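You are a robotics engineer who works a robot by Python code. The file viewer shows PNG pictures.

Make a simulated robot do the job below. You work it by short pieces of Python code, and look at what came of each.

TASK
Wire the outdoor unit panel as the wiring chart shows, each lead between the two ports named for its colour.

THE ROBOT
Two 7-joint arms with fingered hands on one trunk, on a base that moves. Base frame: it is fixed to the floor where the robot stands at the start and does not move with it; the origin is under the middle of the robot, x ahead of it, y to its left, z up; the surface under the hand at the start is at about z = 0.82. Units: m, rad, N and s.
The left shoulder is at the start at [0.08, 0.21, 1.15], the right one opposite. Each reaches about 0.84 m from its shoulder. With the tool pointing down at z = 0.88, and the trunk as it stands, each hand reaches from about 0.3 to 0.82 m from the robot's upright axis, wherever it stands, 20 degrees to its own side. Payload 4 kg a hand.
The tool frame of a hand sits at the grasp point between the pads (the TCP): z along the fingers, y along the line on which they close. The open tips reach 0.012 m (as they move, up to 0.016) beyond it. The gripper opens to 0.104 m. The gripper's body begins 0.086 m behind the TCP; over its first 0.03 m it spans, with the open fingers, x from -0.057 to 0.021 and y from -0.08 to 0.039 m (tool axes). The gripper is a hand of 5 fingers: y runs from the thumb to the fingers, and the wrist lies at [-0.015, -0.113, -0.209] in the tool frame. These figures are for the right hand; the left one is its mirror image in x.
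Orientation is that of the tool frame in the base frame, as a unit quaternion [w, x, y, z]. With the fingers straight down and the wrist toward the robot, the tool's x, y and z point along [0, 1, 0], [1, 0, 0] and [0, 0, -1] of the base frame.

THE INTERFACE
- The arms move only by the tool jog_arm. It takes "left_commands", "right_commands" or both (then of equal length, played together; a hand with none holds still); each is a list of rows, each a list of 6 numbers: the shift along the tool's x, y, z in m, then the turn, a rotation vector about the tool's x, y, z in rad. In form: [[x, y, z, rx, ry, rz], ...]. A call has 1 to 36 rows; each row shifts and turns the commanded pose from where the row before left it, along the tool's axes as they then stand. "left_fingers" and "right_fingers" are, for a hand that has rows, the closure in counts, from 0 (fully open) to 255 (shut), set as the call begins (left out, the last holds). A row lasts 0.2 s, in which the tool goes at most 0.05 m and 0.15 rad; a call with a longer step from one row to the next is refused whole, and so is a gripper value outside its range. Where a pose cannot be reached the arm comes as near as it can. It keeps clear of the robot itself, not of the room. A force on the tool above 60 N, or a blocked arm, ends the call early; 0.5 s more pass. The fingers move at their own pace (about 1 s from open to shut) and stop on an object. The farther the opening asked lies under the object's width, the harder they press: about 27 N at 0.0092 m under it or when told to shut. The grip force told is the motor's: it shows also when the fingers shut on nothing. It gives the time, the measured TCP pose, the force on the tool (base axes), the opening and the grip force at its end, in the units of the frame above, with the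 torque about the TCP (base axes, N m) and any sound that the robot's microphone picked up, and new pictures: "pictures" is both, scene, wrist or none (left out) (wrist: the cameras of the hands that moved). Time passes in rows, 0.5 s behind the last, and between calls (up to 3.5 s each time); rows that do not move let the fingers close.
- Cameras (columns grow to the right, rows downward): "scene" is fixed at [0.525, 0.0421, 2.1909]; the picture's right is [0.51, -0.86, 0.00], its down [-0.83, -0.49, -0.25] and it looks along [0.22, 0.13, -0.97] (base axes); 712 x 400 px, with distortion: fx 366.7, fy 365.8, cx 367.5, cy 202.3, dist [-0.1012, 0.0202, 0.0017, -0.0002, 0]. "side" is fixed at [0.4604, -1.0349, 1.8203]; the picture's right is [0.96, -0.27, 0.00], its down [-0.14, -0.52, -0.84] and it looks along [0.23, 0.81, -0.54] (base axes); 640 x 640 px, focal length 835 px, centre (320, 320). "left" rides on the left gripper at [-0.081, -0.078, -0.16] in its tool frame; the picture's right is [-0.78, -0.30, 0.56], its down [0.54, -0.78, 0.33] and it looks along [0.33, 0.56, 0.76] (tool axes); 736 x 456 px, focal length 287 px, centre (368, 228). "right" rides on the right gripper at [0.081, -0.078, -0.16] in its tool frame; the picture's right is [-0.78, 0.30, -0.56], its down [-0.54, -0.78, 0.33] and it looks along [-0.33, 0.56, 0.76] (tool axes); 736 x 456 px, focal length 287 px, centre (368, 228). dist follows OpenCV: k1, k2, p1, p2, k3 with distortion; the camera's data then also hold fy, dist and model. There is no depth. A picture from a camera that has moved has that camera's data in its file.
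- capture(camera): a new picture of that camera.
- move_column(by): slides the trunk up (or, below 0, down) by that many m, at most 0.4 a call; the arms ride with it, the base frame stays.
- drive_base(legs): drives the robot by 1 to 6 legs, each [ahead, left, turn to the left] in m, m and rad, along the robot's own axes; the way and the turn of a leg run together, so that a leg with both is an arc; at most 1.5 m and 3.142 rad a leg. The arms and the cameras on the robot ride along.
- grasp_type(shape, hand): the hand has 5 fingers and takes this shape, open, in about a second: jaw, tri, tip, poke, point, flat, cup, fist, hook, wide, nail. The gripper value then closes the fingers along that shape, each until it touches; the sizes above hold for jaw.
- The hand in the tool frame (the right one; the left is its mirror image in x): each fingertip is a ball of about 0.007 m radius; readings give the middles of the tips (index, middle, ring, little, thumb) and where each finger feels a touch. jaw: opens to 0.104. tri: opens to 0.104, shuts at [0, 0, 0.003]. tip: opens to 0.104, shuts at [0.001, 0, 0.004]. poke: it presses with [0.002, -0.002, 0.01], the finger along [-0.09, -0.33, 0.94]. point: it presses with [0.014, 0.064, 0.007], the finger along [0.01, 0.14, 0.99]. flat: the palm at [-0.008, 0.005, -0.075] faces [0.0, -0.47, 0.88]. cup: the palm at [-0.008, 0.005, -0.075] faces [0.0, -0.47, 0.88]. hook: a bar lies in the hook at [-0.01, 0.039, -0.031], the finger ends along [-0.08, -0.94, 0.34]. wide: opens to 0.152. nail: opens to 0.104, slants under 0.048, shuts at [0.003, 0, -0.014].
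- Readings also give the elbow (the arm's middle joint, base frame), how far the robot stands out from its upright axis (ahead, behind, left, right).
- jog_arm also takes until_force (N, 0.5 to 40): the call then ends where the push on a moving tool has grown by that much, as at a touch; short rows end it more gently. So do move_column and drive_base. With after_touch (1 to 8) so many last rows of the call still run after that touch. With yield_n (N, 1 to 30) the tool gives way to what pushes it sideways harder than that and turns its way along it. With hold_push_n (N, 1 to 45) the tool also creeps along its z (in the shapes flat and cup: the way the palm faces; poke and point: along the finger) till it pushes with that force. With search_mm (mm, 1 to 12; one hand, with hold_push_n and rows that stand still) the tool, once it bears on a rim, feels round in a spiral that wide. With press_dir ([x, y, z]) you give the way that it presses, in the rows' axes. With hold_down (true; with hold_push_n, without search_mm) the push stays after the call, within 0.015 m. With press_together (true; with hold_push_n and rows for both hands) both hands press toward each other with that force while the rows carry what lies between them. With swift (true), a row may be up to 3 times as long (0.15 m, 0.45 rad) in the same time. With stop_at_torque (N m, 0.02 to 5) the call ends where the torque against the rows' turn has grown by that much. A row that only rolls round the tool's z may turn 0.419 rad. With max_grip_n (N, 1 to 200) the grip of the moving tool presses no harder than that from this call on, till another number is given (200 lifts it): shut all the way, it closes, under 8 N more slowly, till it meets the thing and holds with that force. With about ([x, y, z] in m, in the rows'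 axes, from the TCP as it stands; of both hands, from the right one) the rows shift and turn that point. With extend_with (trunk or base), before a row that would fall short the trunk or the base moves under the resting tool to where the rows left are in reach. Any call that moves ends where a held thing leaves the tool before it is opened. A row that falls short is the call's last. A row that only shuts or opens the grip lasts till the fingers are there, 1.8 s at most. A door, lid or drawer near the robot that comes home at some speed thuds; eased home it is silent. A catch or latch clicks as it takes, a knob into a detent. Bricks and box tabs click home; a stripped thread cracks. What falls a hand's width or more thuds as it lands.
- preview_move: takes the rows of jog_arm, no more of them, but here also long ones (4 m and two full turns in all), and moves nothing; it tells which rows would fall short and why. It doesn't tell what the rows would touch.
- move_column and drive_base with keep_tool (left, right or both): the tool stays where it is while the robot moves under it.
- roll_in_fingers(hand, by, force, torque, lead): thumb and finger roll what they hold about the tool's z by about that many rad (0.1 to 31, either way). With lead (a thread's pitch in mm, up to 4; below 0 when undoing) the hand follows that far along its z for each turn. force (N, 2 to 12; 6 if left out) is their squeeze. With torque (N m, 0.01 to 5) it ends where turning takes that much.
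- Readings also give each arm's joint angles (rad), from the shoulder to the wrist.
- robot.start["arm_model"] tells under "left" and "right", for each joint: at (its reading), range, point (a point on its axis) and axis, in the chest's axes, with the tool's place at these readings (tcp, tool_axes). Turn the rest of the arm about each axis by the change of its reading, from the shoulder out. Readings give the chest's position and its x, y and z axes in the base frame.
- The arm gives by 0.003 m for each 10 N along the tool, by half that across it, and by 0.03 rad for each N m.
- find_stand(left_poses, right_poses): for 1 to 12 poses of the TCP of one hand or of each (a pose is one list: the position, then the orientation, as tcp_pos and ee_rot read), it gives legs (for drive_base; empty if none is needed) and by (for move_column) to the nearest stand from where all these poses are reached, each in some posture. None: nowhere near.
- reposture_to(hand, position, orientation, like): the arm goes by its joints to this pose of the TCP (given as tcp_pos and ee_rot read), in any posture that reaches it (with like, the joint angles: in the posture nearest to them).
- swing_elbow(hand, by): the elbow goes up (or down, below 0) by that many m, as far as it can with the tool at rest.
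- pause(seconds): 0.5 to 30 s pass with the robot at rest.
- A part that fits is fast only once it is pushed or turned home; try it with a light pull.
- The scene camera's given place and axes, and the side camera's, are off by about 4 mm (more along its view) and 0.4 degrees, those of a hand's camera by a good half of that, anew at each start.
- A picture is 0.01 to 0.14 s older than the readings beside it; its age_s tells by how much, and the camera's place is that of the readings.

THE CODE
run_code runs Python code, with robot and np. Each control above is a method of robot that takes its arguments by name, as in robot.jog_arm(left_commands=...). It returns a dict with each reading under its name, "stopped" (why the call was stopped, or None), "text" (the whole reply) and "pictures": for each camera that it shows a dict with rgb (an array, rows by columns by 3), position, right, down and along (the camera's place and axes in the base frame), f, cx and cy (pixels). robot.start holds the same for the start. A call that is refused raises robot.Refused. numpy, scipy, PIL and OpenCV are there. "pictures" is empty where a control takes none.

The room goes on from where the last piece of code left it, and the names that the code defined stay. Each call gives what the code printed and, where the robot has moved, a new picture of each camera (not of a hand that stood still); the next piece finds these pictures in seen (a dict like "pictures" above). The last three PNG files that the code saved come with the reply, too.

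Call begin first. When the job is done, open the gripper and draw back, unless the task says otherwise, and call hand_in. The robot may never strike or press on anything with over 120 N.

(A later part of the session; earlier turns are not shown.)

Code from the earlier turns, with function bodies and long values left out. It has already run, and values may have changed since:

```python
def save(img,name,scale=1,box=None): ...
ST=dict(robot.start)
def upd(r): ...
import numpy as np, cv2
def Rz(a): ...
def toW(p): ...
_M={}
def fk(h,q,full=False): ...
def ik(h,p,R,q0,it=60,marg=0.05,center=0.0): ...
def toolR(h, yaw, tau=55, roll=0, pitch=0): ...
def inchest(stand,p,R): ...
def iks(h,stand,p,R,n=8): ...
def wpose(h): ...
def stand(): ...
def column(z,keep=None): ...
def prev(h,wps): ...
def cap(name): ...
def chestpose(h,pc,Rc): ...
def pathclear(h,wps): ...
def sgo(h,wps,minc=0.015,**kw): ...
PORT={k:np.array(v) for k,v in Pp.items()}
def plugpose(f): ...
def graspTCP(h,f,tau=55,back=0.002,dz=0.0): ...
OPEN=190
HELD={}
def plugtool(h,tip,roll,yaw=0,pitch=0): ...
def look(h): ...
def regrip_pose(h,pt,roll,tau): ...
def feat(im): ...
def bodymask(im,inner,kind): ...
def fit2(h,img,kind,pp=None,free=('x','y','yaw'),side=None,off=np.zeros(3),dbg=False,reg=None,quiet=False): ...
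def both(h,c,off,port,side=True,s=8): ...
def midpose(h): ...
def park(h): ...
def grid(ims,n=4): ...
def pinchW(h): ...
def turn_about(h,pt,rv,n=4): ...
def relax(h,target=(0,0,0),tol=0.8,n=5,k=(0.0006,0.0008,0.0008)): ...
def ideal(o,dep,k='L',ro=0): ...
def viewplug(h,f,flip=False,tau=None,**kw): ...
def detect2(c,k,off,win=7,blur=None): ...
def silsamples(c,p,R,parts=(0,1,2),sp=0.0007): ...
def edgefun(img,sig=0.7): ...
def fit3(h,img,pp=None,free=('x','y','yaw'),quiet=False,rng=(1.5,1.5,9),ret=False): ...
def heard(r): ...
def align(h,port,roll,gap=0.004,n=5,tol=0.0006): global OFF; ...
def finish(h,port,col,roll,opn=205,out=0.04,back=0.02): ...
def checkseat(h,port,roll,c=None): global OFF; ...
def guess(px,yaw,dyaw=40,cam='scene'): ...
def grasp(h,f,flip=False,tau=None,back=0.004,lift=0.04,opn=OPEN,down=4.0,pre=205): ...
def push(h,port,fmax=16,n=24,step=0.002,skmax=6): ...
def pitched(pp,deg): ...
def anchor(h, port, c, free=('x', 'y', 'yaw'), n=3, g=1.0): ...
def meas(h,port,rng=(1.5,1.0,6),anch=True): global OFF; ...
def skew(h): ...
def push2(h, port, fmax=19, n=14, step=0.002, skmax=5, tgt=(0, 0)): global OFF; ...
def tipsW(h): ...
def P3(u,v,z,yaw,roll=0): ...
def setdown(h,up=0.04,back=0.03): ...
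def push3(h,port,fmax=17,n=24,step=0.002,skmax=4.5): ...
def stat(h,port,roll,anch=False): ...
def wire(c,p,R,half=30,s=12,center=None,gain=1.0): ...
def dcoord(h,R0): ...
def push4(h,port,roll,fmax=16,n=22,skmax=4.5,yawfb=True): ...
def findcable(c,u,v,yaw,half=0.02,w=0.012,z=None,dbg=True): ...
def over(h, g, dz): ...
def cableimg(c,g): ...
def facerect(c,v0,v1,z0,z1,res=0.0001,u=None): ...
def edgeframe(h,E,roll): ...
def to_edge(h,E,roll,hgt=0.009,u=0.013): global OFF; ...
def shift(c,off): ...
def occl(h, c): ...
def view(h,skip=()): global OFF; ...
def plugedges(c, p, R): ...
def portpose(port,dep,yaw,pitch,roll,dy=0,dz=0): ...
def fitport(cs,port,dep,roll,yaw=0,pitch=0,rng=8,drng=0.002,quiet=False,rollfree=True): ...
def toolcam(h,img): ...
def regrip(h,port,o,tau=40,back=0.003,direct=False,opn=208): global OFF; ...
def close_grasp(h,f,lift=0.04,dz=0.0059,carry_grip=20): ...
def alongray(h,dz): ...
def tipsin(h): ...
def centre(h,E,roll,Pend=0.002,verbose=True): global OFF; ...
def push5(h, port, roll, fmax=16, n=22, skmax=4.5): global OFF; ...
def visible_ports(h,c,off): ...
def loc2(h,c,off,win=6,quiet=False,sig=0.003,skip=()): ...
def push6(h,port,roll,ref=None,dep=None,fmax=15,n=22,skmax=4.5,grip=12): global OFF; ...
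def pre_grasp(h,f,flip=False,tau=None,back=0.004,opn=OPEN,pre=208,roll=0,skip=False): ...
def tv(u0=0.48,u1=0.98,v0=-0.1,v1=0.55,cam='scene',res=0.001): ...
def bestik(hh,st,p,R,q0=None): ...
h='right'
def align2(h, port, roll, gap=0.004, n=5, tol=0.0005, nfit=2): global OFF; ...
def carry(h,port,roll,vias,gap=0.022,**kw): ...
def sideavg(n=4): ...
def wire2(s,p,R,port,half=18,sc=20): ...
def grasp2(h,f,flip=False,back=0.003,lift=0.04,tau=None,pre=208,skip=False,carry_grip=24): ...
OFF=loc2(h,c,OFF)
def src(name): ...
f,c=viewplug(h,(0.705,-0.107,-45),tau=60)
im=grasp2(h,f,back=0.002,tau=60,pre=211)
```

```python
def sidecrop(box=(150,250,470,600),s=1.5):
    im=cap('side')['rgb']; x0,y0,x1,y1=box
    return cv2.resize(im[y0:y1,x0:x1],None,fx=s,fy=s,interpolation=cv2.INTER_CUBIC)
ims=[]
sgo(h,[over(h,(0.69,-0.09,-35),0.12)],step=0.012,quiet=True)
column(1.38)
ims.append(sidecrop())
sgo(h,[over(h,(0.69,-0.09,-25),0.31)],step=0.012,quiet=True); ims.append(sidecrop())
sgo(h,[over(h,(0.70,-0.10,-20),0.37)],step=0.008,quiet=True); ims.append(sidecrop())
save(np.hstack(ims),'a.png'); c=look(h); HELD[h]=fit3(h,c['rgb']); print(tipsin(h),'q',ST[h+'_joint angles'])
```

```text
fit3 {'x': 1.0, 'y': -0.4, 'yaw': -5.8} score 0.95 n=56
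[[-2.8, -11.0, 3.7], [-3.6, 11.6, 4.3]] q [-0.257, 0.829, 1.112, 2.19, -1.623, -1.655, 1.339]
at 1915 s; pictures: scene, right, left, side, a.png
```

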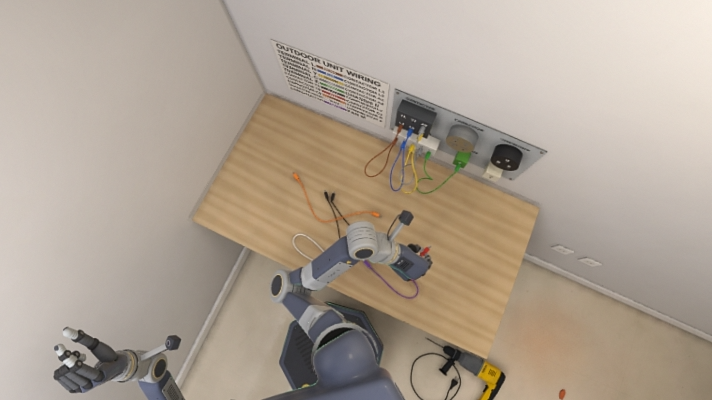

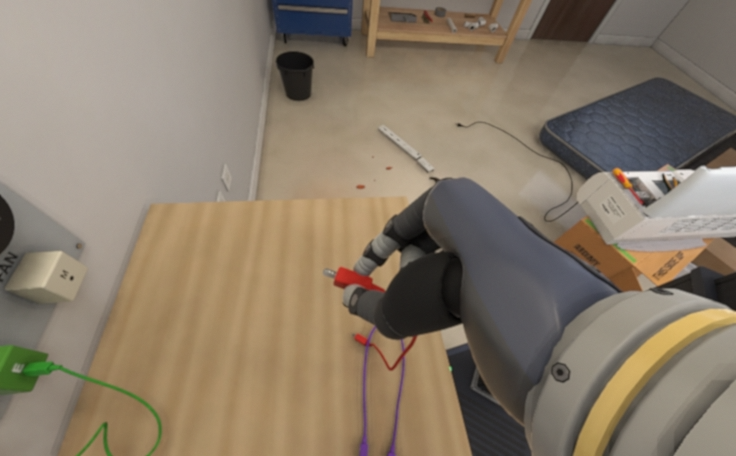

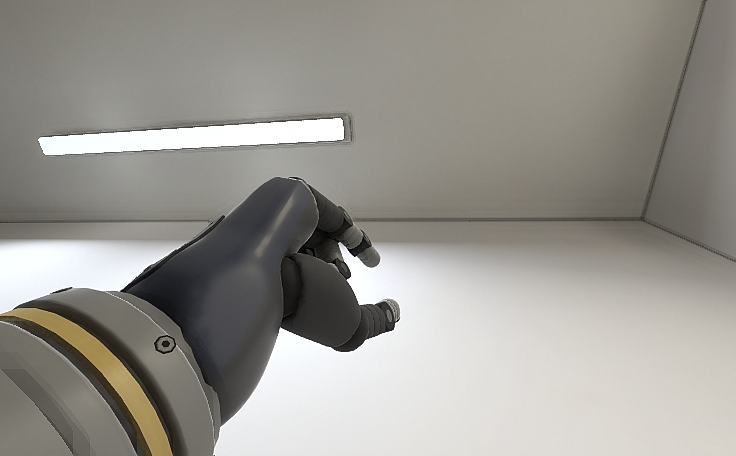

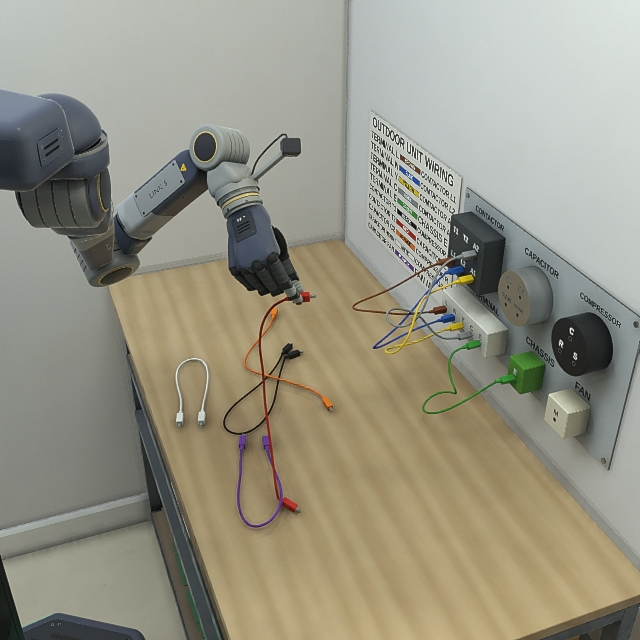

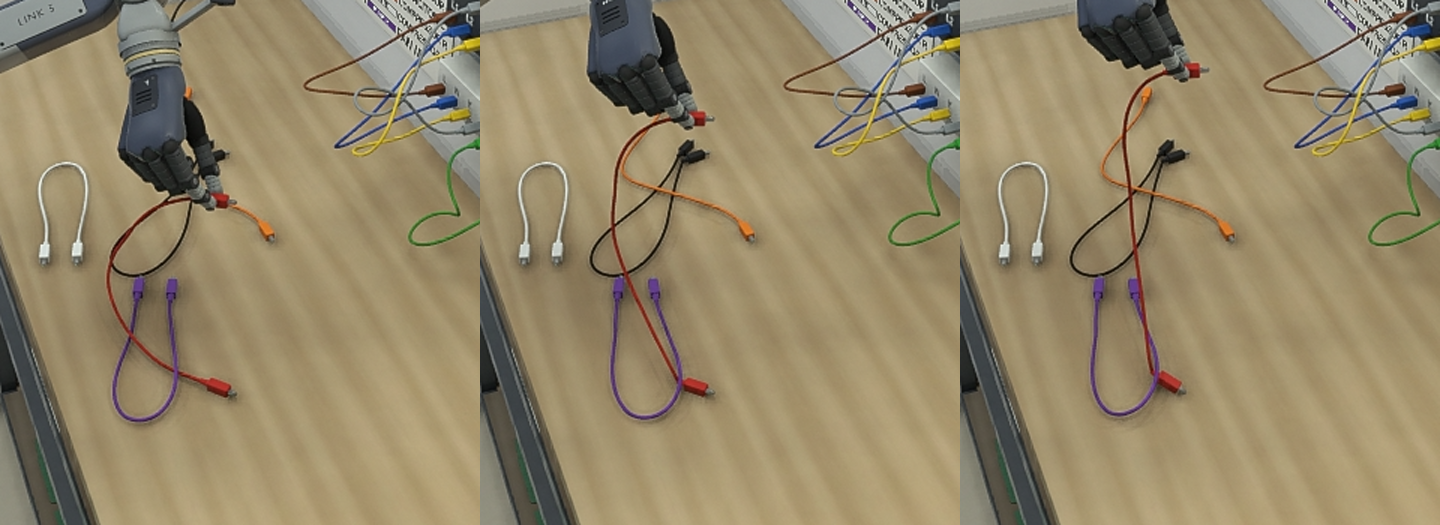

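```python
ims=[]
for pt in [(0.68,-0.10,-20,0.395),(0.67,-0.10,-20,0.42),(0.67,-0.10,-20,0.45)]:
    sgo(h,[over(h,pt[:3],pt[3])],step=0.005,quiet=True); ims.append(sidecrop((180,380,380,560),2.4))
save(np.hstack(ims),'a.png'); c=look(h); HELD[h]=fit3(h,c['rgb']); print(tipsin(h),'q',ST[h+'_joint angles'])
```

```text
fit3 {'x': -0.3, 'y': -0.6, 'yaw': -1.2} score 1.03 n=60
[[-3.0, -9.5, 3.5], [-4.7, 11.5, 3.3]] q [-0.18, 1.105, 0.824, 2.299, -1.888, -1.635, 0.948]
at 1922 s; pictures: scene, right, side, a.png
```

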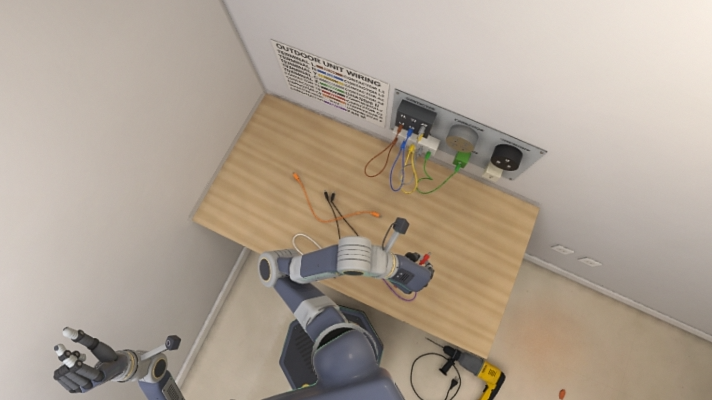

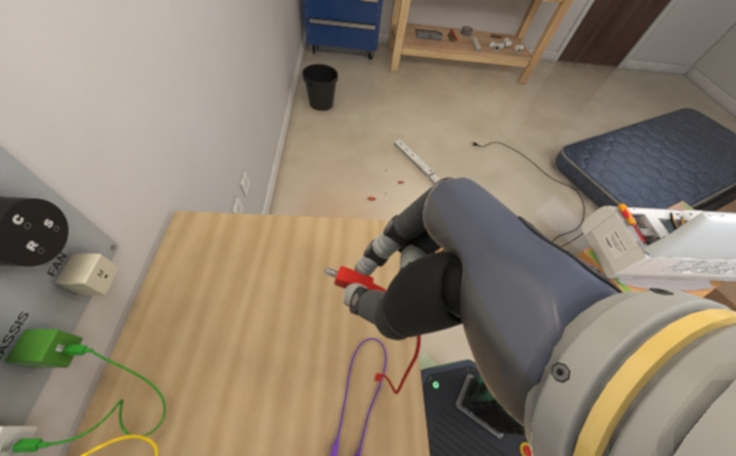

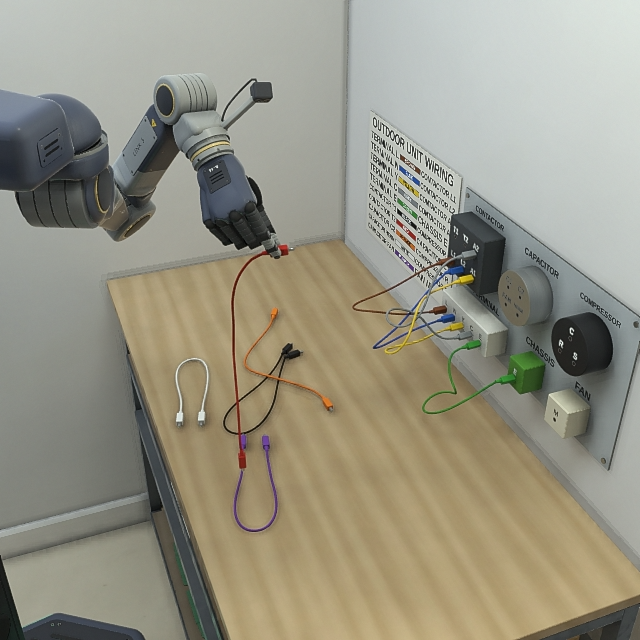

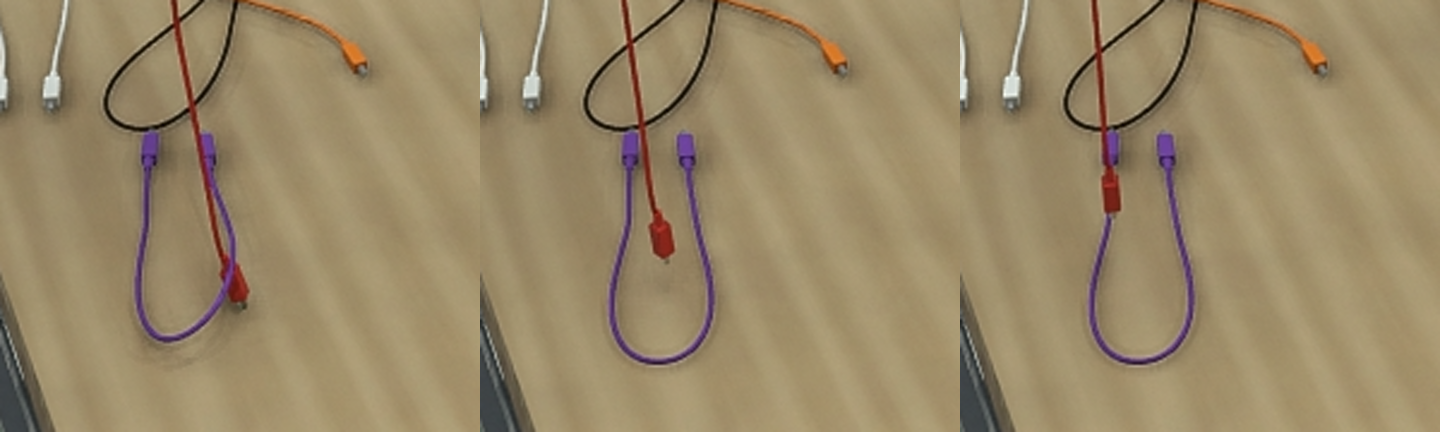

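```python
w=[over(h,(0.80,-0.05,-5),0.45),over(h,(0.92,0.06,0),0.44)]
sgo(h,w,step=0.015,quiet=True); upd(robot.pause(seconds=2))
print('q',ST[h+'_joint angles'])
w=[over(h,(0.92,0.06,0),0.41),over(h,(0.95,0.03,0),0.37),over(h,(1.0,-0.03,0),0.32),plugtool(h,PORT['C1']+OFF-[0.02,0,0],0)]
print(prev(h,w)['text'][:300]); print(pathclear(h,w))
```

```text
q [-0.007, 1.243, 0.866, 1.421, -1.576, -1.52, 1.374]
every row is in reach
right fingertips at the last pose, as now bent (base frame): [[1.04, 0.032, 1.114], [0.999, 0.038, 1.164], [0.981, 0.037, 1.161], [0.968, 0.036, 1.16], [1.035, 0.053, 1.114]]
{'table': 0.285, 'wall': 0.045, 'side': 0.491}
at 1929 s; pictures: scene, right, side
```

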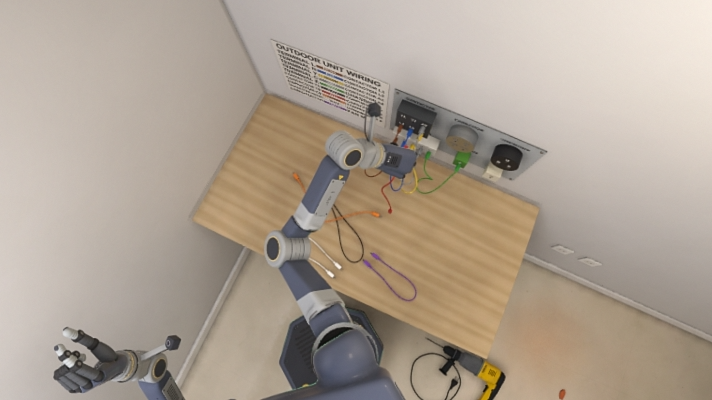

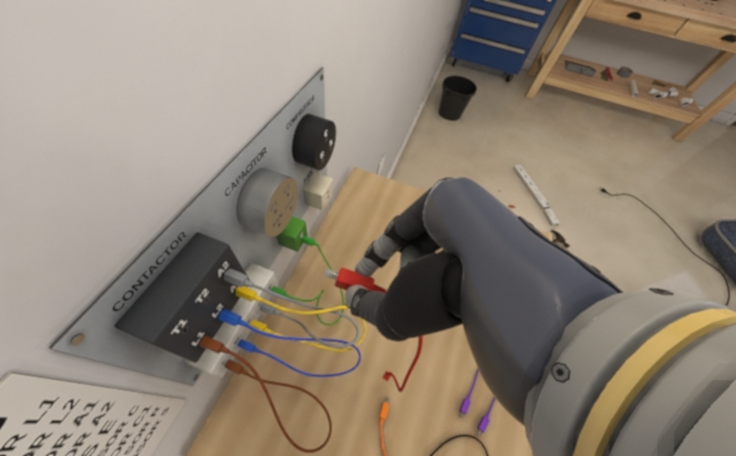

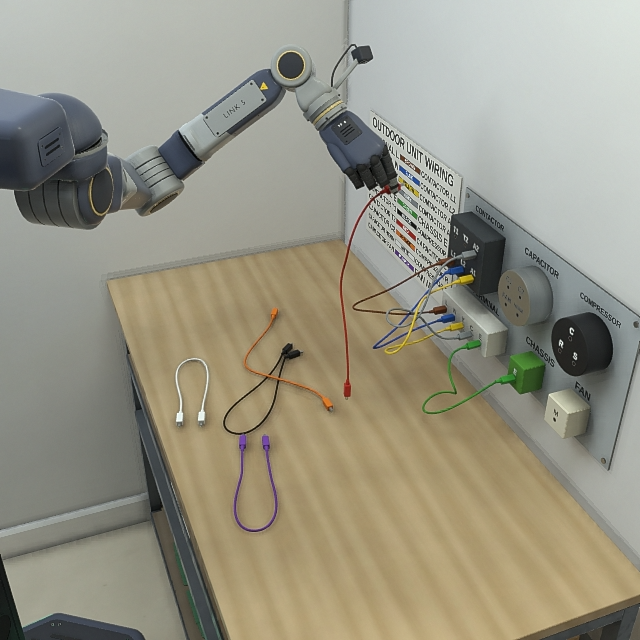

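```python
ims=[]
sgo(h,[over(h,(0.935,0.0,0),0.425)],step=0.008,quiet=True); upd(robot.pause(seconds=2)); ims.append(sidecrop((300,230,560,490),1.8))
sgo(h,[over(h,(0.935,-0.005,0),0.402),over(h,(0.94,-0.05,0),0.37),over(h,(0.95,-0.10,0),0.32)],step=0.008,quiet=True); ims.append(sidecrop((300,230,560,490),1.8))
sgo(h,[over(h,(0.99,-0.09,0),0.29),over(h,(1.04,-0.062,0),0.284)],step=0.008,quiet=True); ims.append(sidecrop((300,230,560,490),1.8))
save(np.hstack(ims),'a.png')
```

```text
at 1942 s; pictures: scene, right, side, a.png
```

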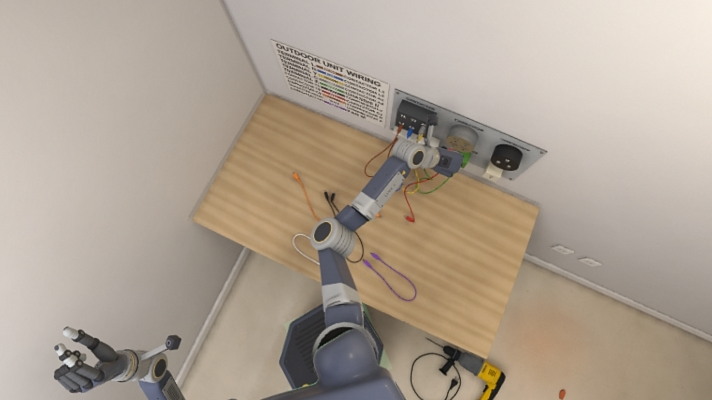

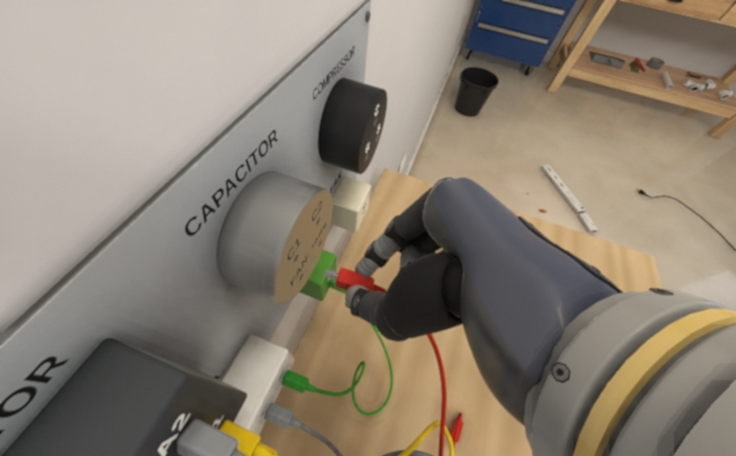

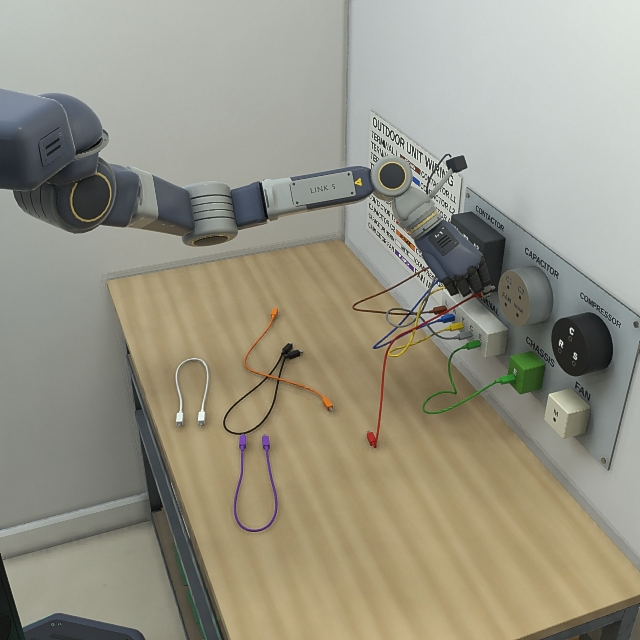

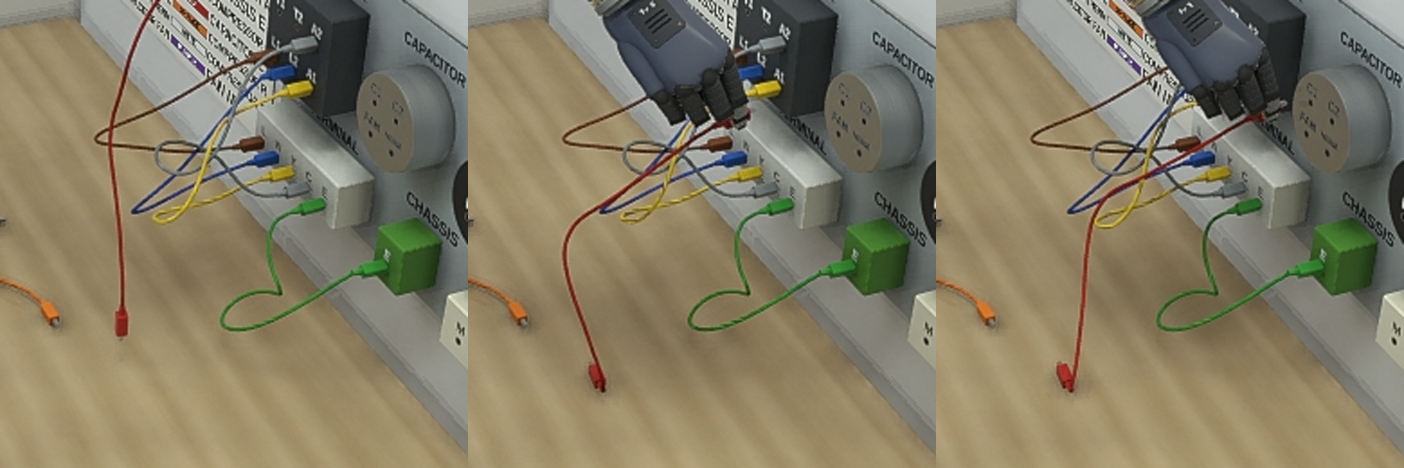

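```python
c=look(h); HELD[h]=fit3(h,c['rgb']); print(tipsin(h))
sgo(h,[over(h,(0.97,-0.075,0),0.30),over(h,(0.92,-0.06,0),0.37),over(h,(0.91,-0.06,0),0.435)],step=0.01,quiet=True)
sgo(h,[over(h,(0.82,-0.22,-10),0.44),over(h,(0.70,-0.36,-15),0.435)],step=0.012,quiet=True); upd(robot.pause(seconds=2))
print('q',ST[h+'_joint angles'])
w=[over(h,(0.70,-0.36,-15),0.405),over(h,(0.76,-0.365,-10),0.36),over(h,(0.86,-0.375,-5),0.25),over(h,(0.93,-0.385,0),0.12),over(h,(0.95,-0.39,0),0.02)]
print(prev(h,w)['text'][:300]); print(pathclear(h,w))
```

```text
fit3 {'x': -0.5, 'y': 0.6, 'yaw': 2.6} score 1.01 n=60
[[-2.9, -9.9, 3.5], [-5.5, 10.8, 3.0]]
q [0.829, 1.347, 1.161, 1.997, -1.121, -1.326, 0.248]
right hand would fall short: row 5 (row 5: joint 4 at its end (1 is at the shoulder); short by 0.008 m and 0.0 rad; the last pose is in reach with the trunk moved by -0.1 m; with extend_with the robot looks for a place from which the rows are in reach)
right fingertips at the last pose, as now bent 
{'table': 0.021, 'wall': 0.133, 'side': 0.875}
at 1957 s; pictures: scene, right, side
```

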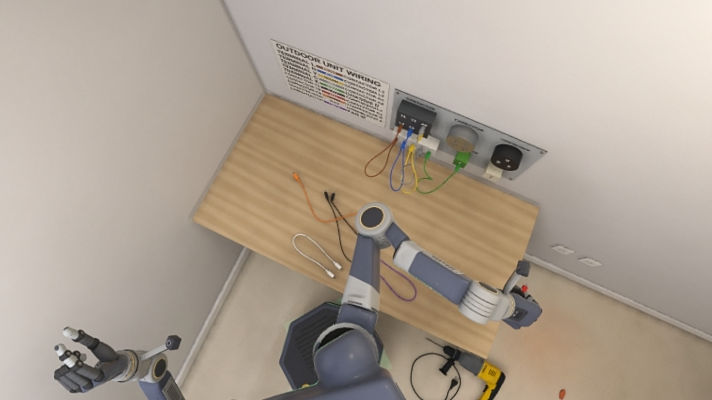

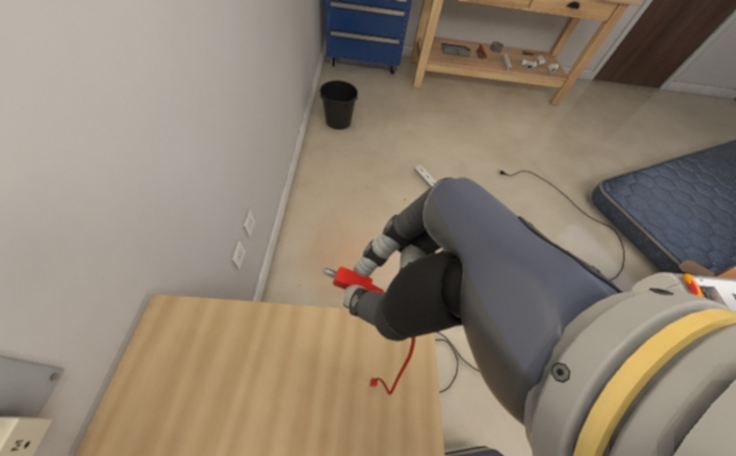

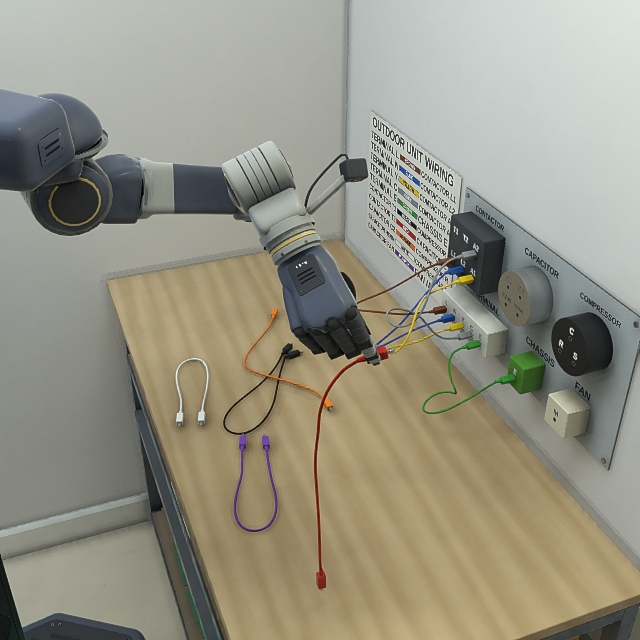

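```python
sgo(h,[over(h,(0.70,-0.36,-15),0.405),over(h,(0.76,-0.365,-10),0.36),over(h,(0.85,-0.375,-5),0.25)],step=0.012,quiet=True)
column(1.29)
print('elbow',toW(ST[h+'_elbow']).round(2),wpose(h)[0].round(3))
sgo(h,[over(h,(0.92,-0.385,0),0.10),over(h,(0.94,-0.39,0),0.02)],step=0.012,quiet=True,minc=0.005)
print('elbow',toW(ST[h+'_elbow']).round(2),ST[h+'_joint angles'])
setdown(h)
sgo(h,[(np.array([0.80,-0.25,0.97]),toolR(h,15,50))],quiet=True,fingers=OPEN)
print('elbow',toW(ST[h+'_elbow']).round(2),ST[h+'_joint angles'])
save(tv(0.48,1.10,-0.48,0.50,'side'),'b.png')
```

```text
elbow [0.66 0.04 1.14] [ 0.844 -0.376  0.996]
elbow [ 0.65 -0.04  1.12] [1.145, 0.96, 1.361, 0.681, -1.176, -0.417, 0.962]
elbow [0.53 0.09 1.04] [0.361, 0.586, 1.632, 1.881, -0.066, -1.049, 0.267]
at 1978 s; pictures: scene, right, left, side, b.png
```

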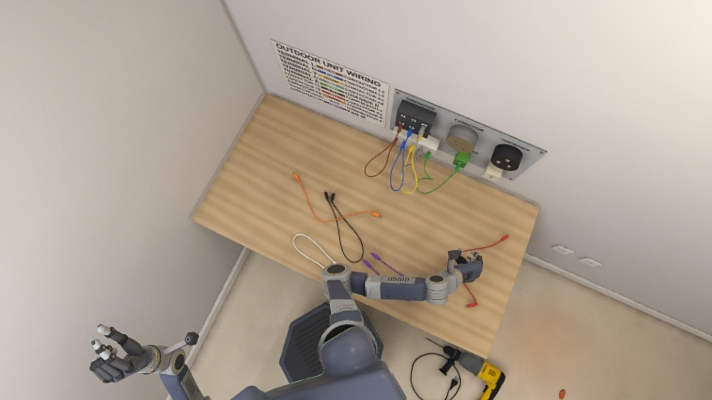

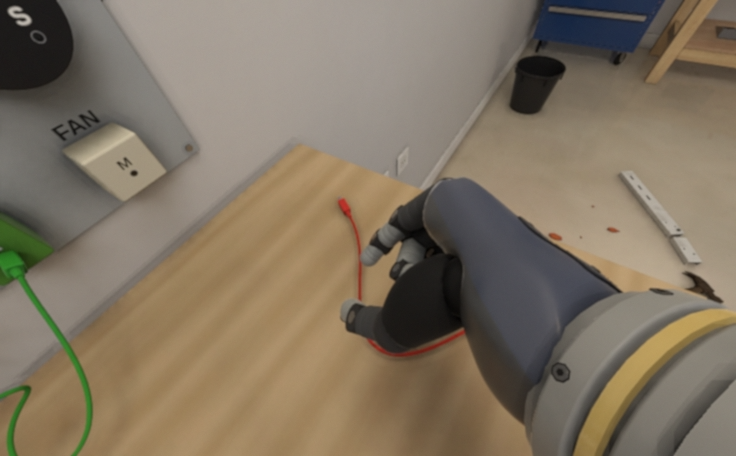

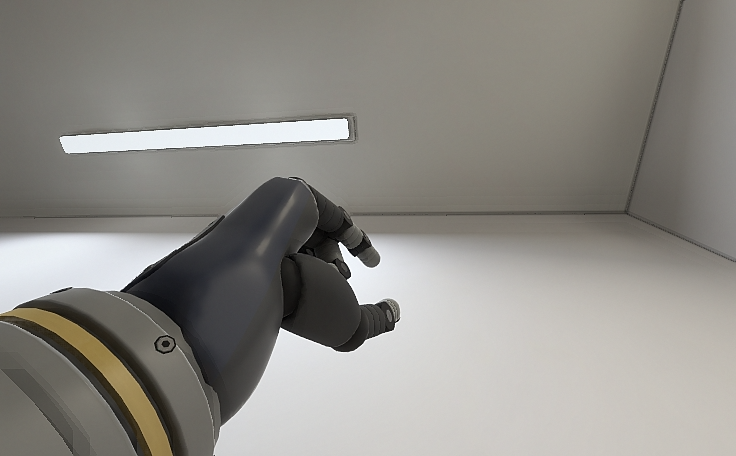

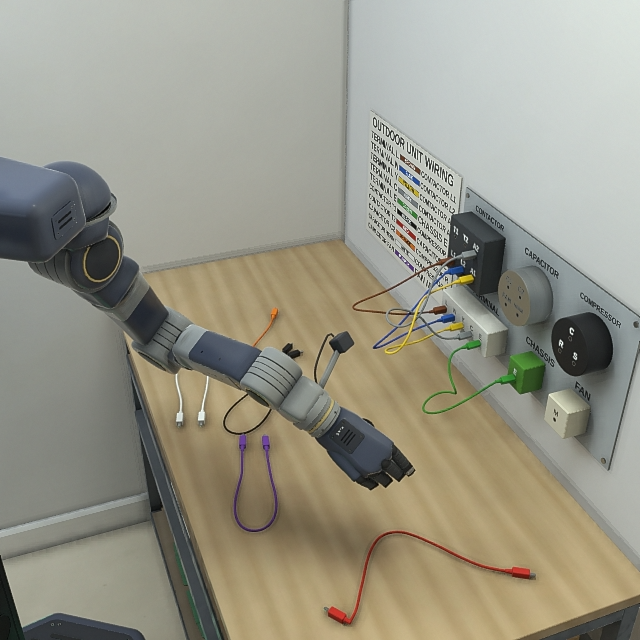

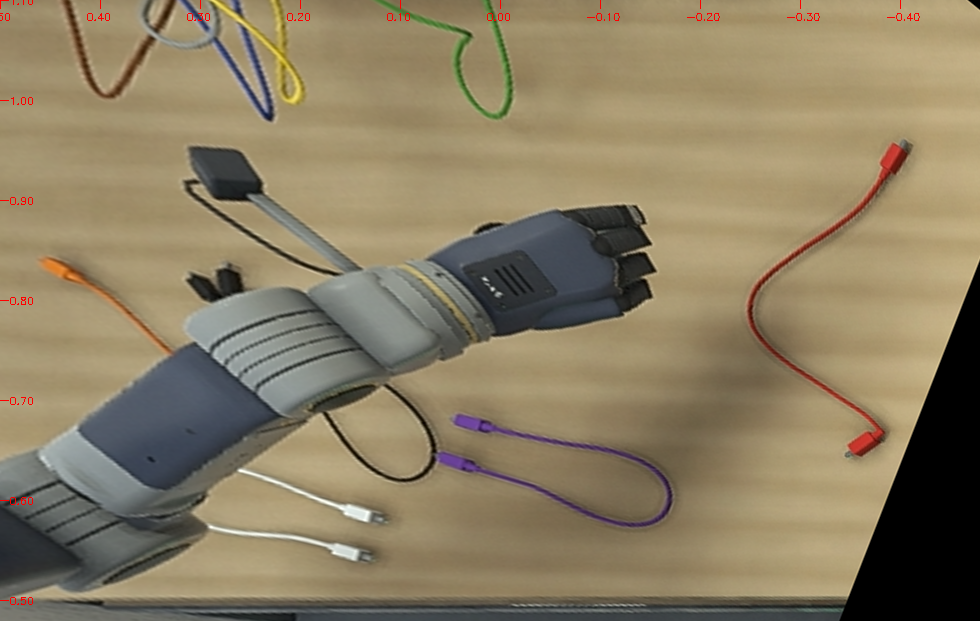

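```python
for f in [(0.638,0.043,75),(0.678,0.03,80)]:
    p,R=graspTCP(h,f,45)
    w=[(np.array([0.76,-0.08,0.96]),toolR(h,45,45)),(p+[0,0,0.05]-Rz(np.radians(f[2]))@[0.045,0,0],R),(p,R)]
    print(f,prev(h,w)['text'][:400])
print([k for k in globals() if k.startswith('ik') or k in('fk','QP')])
print(src('ik')[1] if src('ik') else '')
```

```text
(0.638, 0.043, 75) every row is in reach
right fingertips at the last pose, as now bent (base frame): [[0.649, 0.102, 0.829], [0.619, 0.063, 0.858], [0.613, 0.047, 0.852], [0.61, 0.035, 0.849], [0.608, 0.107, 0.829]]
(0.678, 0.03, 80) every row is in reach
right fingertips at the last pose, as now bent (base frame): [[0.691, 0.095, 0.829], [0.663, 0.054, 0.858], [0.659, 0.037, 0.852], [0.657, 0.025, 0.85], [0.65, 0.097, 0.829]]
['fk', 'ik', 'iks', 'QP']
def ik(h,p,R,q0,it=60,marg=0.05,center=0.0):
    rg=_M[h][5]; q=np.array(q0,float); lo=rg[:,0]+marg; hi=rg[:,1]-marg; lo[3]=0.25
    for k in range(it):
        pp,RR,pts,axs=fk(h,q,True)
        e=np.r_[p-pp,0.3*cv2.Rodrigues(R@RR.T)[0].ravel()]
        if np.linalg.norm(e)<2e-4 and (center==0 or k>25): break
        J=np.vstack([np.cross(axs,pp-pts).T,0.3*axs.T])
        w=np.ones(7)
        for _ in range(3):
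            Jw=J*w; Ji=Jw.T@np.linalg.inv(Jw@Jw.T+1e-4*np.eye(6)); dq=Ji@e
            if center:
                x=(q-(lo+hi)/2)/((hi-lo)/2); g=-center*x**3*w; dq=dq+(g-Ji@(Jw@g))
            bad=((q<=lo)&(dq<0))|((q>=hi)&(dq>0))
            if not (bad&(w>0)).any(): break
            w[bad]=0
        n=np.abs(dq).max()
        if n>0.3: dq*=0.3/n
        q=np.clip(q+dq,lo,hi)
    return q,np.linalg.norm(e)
at 1978 s; pictures: scene, side
```

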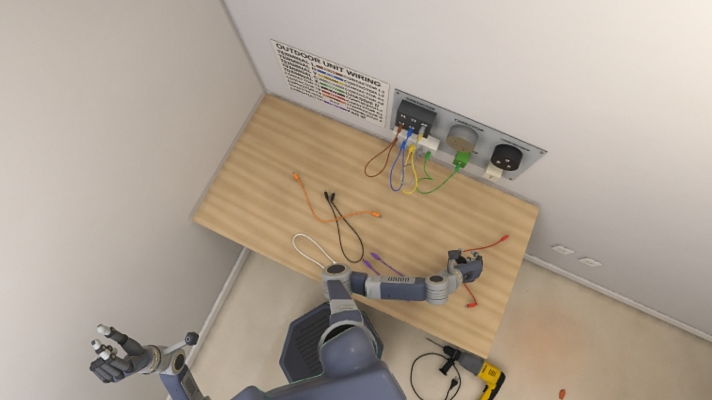

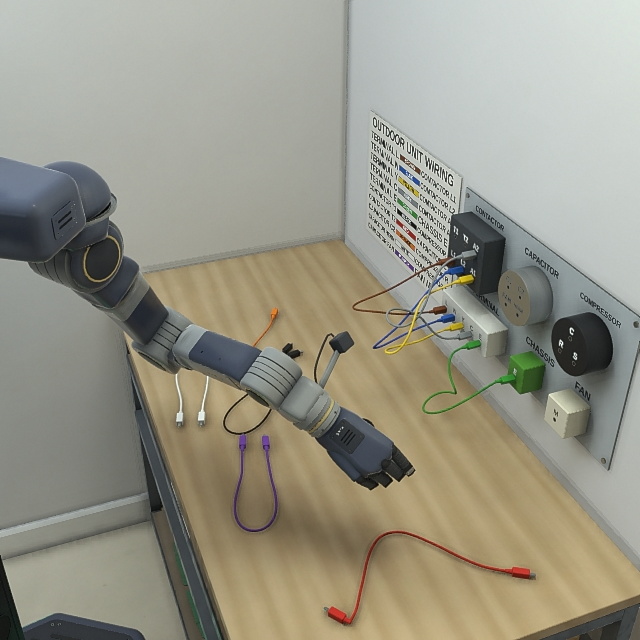

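```python
sgo(h,[(np.array([0.78,-0.05,0.96]),toolR(h,35,45))],quiet=True); print('elbow',toW(ST[h+'_elbow']).round(2),ST[h+'_joint angles'])
sgo(h,[(np.array([0.70,0.0,0.92]),toolR(h,60,45))],quiet=True); print('elbow',toW(ST[h+'_elbow']).round(2),ST[h+'_joint angles'])
f,c=viewplug(h,(0.638,0.041,75)); print('elbow',toW(ST[h+'_elbow']).round(2),ST[h+'_joint angles'])
save(wire(c,*plugpose(f),half=40,s=5),'a.png')
```

```text
elbow [0.41 0.2  1.08] [-0.508, 0.754, 2.244, 2.1, 0.211, -0.904, 0.021]
elbow [0.44 0.2  1.09] [-0.422, 0.775, 2.569, 2.066, 0.6, -1.405, -0.639]
Traceback (most recent call last):
  File "code209", line 3, in <module>
    f,c=viewplug(h,(0.638,0.041,75)); print('elbow',toW(ST[h+'_elbow']).round(2),ST[h+'_joint angles'])
        ~~~~~~~~^^^^^^^^^^^^^^^^^^^^
Exception: right hand would fall short: row 1 (row 1: joint 3 at its end (1 is at the shoulder); short by 0.061 m and 0.175 rad; another posture of the arm reaches the last pose; with extend_with the robot looks for a place from which the rows are in reach)
at 1981 s; pictures: scene, right, side
```

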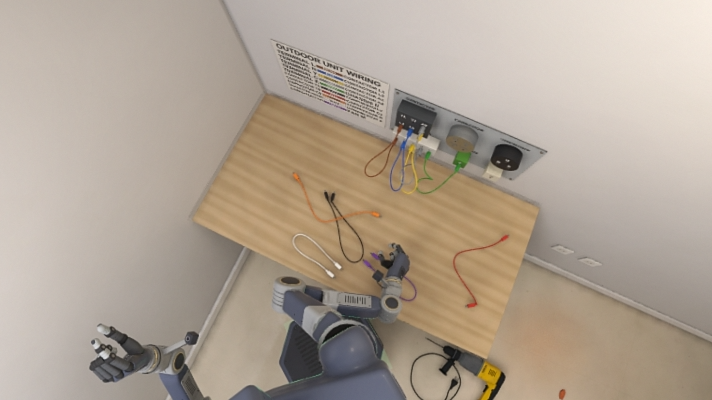

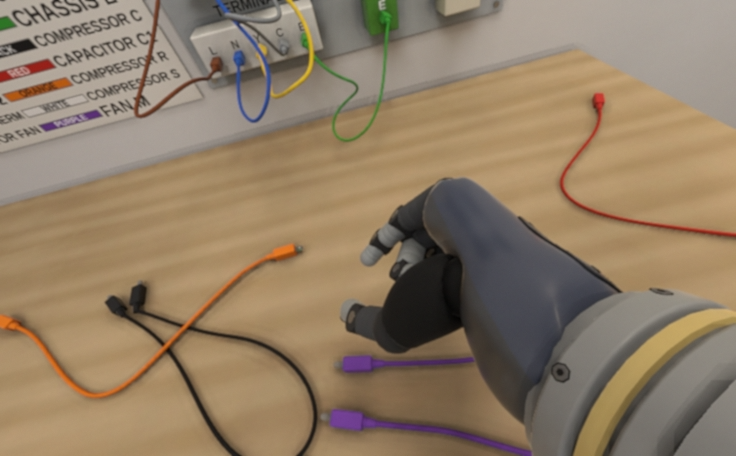

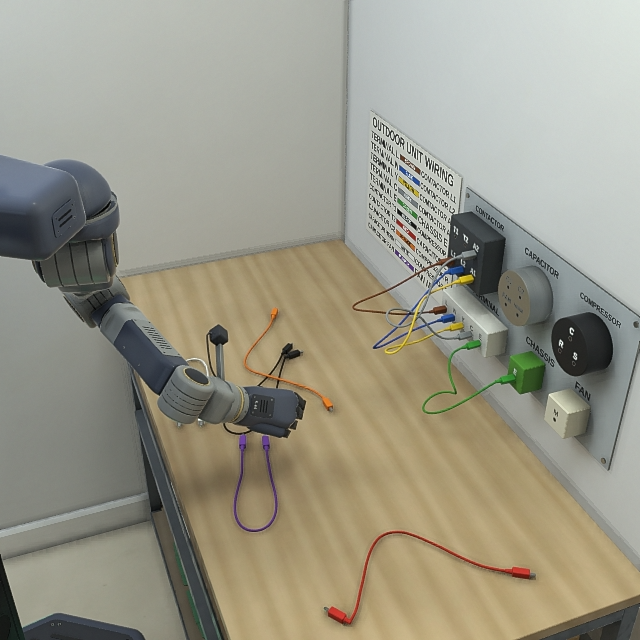

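```python
sgo(h,[(np.array([0.76,0.05,1.0]),toolR(h,30,45))],quiet=True); print('elbow',toW(ST[h+'_elbow']).round(2),ST[h+'_joint angles'])
upd(robot.swing_elbow(hand=h,by=-0.3)); print('elbow',toW(ST[h+'_elbow']).round(2),ST[h+'_joint angles'])
print(src('iks')[1])
```

```text
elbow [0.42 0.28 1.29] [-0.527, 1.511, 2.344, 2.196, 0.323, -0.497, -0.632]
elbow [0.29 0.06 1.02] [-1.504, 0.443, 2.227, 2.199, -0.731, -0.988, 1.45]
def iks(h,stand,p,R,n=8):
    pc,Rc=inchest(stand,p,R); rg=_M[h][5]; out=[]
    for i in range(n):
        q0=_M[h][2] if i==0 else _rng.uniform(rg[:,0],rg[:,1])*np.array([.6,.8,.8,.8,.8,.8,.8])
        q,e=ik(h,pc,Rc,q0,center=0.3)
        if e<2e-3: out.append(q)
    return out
at 1985 s; pictures: scene, right, side
```

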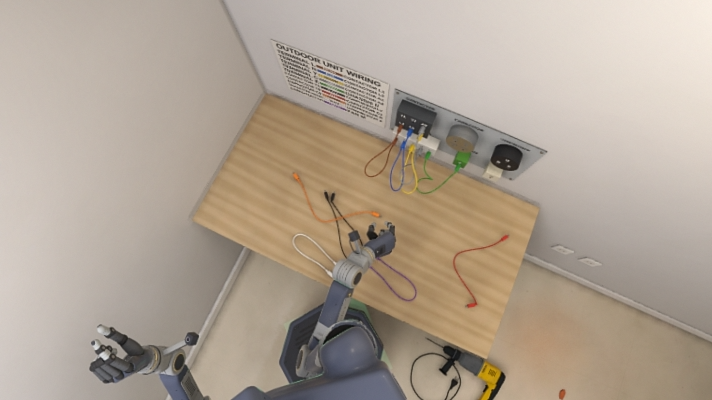

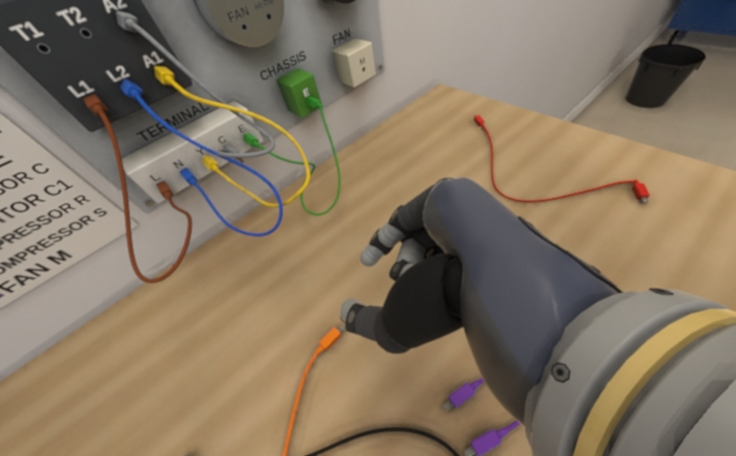

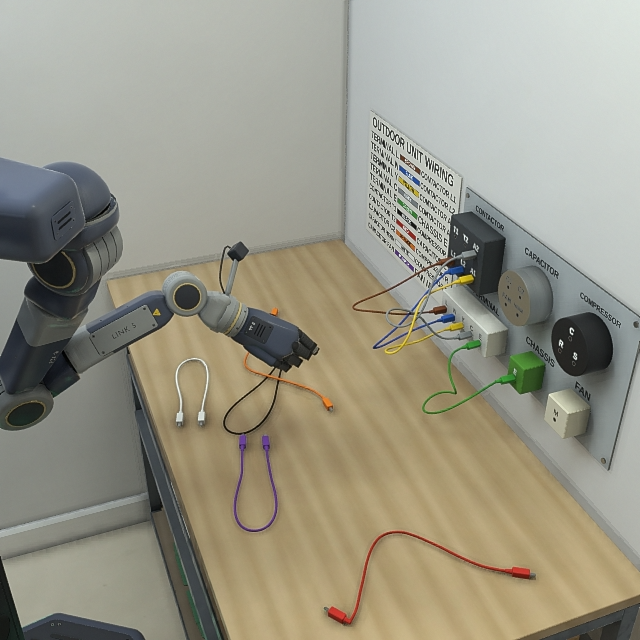

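```python
print(_M[h][5].round(2).tolist()); print(stand(), src('inchest')[1])
p,R=graspTCP(h,(0.638,0.041,75),45)
st=stand()
def elbowW(q,st):
    pp,RR,pts,axs=fk(h,q,True); return chestpose(h,pts[3],RR)[0]
for q in iks(h,st,p,R,n=14): print(q.round(2),elbowW(q,st).round(2))
print('here')
for q in iks(h,st,*wpose(h),n=10): print(q.round(2),elbowW(q,st).round(2))
```

```text
[[-1.87, 1.87], [-1.15, 2.16], [-2.57, 2.57], [0.03, 2.57], [-2.86, 2.86], [-2.01, 2.01], [-3.0, 3.0]]
(np.float64(0.1900653424516949), np.float64(0.03951513126284598), np.float64(55.20448356085481), 1.289) def inchest(stand,p,R):
    u,v,hd,zc=stand; C=Rz(np.radians(hd)); return C.T@(np.array(p)-[u,v,zc]),C.T@R
[-0.   -0.91  0.4   1.81  0.34 -0.02  1.07] [ 0.26 -0.22  1.12]
[-0.01 -0.91  0.4   1.81 -0.18 -0.01  1.59] [ 0.26 -0.22  1.12]
[-0.1  -0.94  0.4   1.81  1.73  0.08 -0.26] [ 0.28 -0.24  1.13]
[-0.01 -0.91  0.4   1.81 -0.34 -0.01  1.76] [ 0.26 -0.22  1.12]
[ 0.01 -0.9   0.41  1.81 -2.37  0.02 -2.51] [ 0.26 -0.21  1.12]
[-0.   -0.91  0.4   1.81  0.28 -0.02  1.13] [ 0.26 -0.22  1.12]
[ 0.01 -0.9   0.41  1.81 -2.39  0.02 -2.49] [ 0.26 -0.21  1.12]
[ 0.56 -0.73  0.37  1.82  1.36 -0.45 -0.31] [ 0.21 -0.09  1.08]
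[-0.1  -0.94  0.4   1.81  1.73  0.08 -0.26] [ 0.28 -0.24  1.13]
here
[ 0.2  -0.23  0.22  2.2  -0.66 -1.3   1.84] [ 0.34 -0.07  1.  ]
[-0.77  1.24  2.19  2.2  -0.23 -0.47  0.18] [0.34 0.26 1.2 ]
[ 0.22 -0.23  0.21  2.2   2.48  1.3  -1.3 ] [ 0.34 -0.07  1.  ]
[ 0.73 -0.23 -0.24  2.2  -0.69 -1.23  1.74] [ 0.32 -0.04  1.  ]
[ 0.33 -0.23  0.11  2.2  -0.67 -1.28  1.82] [ 0.34 -0.07  1.  ]
[-0.95  0.99  2.12  2.2  -0.55 -0.59  0.72] [0.3  0.22 1.13]
[ 1.2   1.73 -2.51  2.2  -2.68  1.57  0.56] [ 0.69 -0.1   1.35]
at 1985 s; pictures: none, as the robot has not moved
```

```python
def repost(h,p,R,like,minz=0.9,maxu=0.9):
    st=stand(); pc,Rc=inchest(st,p,R); q1,e=ik(h,pc,Rc,like); q0=np.array(ST[h+'_joint angles'])
    P=np.array([chestpose(h,*fk(h,q0+(q1-q0)*t))[0] for t in np.linspace(0,1,21)]); E=np.array([elbowW(q0+(q1-q0)*t,st) for t in np.linspace(0,1,21)])
    print('q1',q1.round(2),'e %.4f'%e,'tcp range',P.min(0).round(2),P.max(0).round(2),'elbow',E.min(0).round(2),E.max(0).round(2))
    if e>0.003 or P[:,2].min()<minz or P[:,0].max()>maxu: raise Exception('path')
    return q1
q1=repost(h,*wpose(h),[0.2,-0.3,0.22,2.2,-0.66,-1.3,1.84])
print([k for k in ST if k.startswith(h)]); print(src('wpose')[1])
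```

```text
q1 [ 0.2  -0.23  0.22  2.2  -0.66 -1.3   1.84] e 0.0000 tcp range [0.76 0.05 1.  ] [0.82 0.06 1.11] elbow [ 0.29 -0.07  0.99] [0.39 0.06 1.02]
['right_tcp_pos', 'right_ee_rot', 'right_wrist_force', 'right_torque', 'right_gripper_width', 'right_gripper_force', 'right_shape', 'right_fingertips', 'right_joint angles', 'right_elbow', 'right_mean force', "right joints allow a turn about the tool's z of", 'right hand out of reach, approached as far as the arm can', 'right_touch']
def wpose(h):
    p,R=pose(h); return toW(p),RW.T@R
at 1985 s; pictures: none, as the robot has not moved
```

```python
upd(robot.reposture_to(hand=h,position=list(ST[h+'_tcp_pos']),orientation=list(ST[h+'_ee_rot']),like=[float(x) for x in q1]))
print('elbow',toW(ST[h+'_elbow']).round(2),ST[h+'_joint angles'])
sgo(h,[(np.array([0.70,0.02,0.92]),toolR(h,60,45))],quiet=True); print('elbow',toW(ST[h+'_elbow']).round(2),ST[h+'_joint angles'])
f,c=viewplug(h,(0.638,0.041,75)); print('elbow',toW(ST[h+'_elbow']).round(2),ST[h+'_joint angles'])
save(wire(c,*plugpose(f),half=40,s=5),'a.png')
```

```text
elbow [ 0.34 -0.08  1.  ] [0.168, -0.23, 0.253, 2.199, -0.651, -1.304, 1.85]
elbow [ 0.26 -0.2   1.1 ] [0.042, -0.827, 0.536, 2.1, -0.054, -0.447, 1.564]
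plug (0.6392, 0.0438, 70.182)
elbow [ 0.26 -0.26  1.18] [-0.075, -1.136, 0.487, 1.943, 0.038, 0.045, 1.527]
at 1993 s; pictures: scene, right, side, a.png
```

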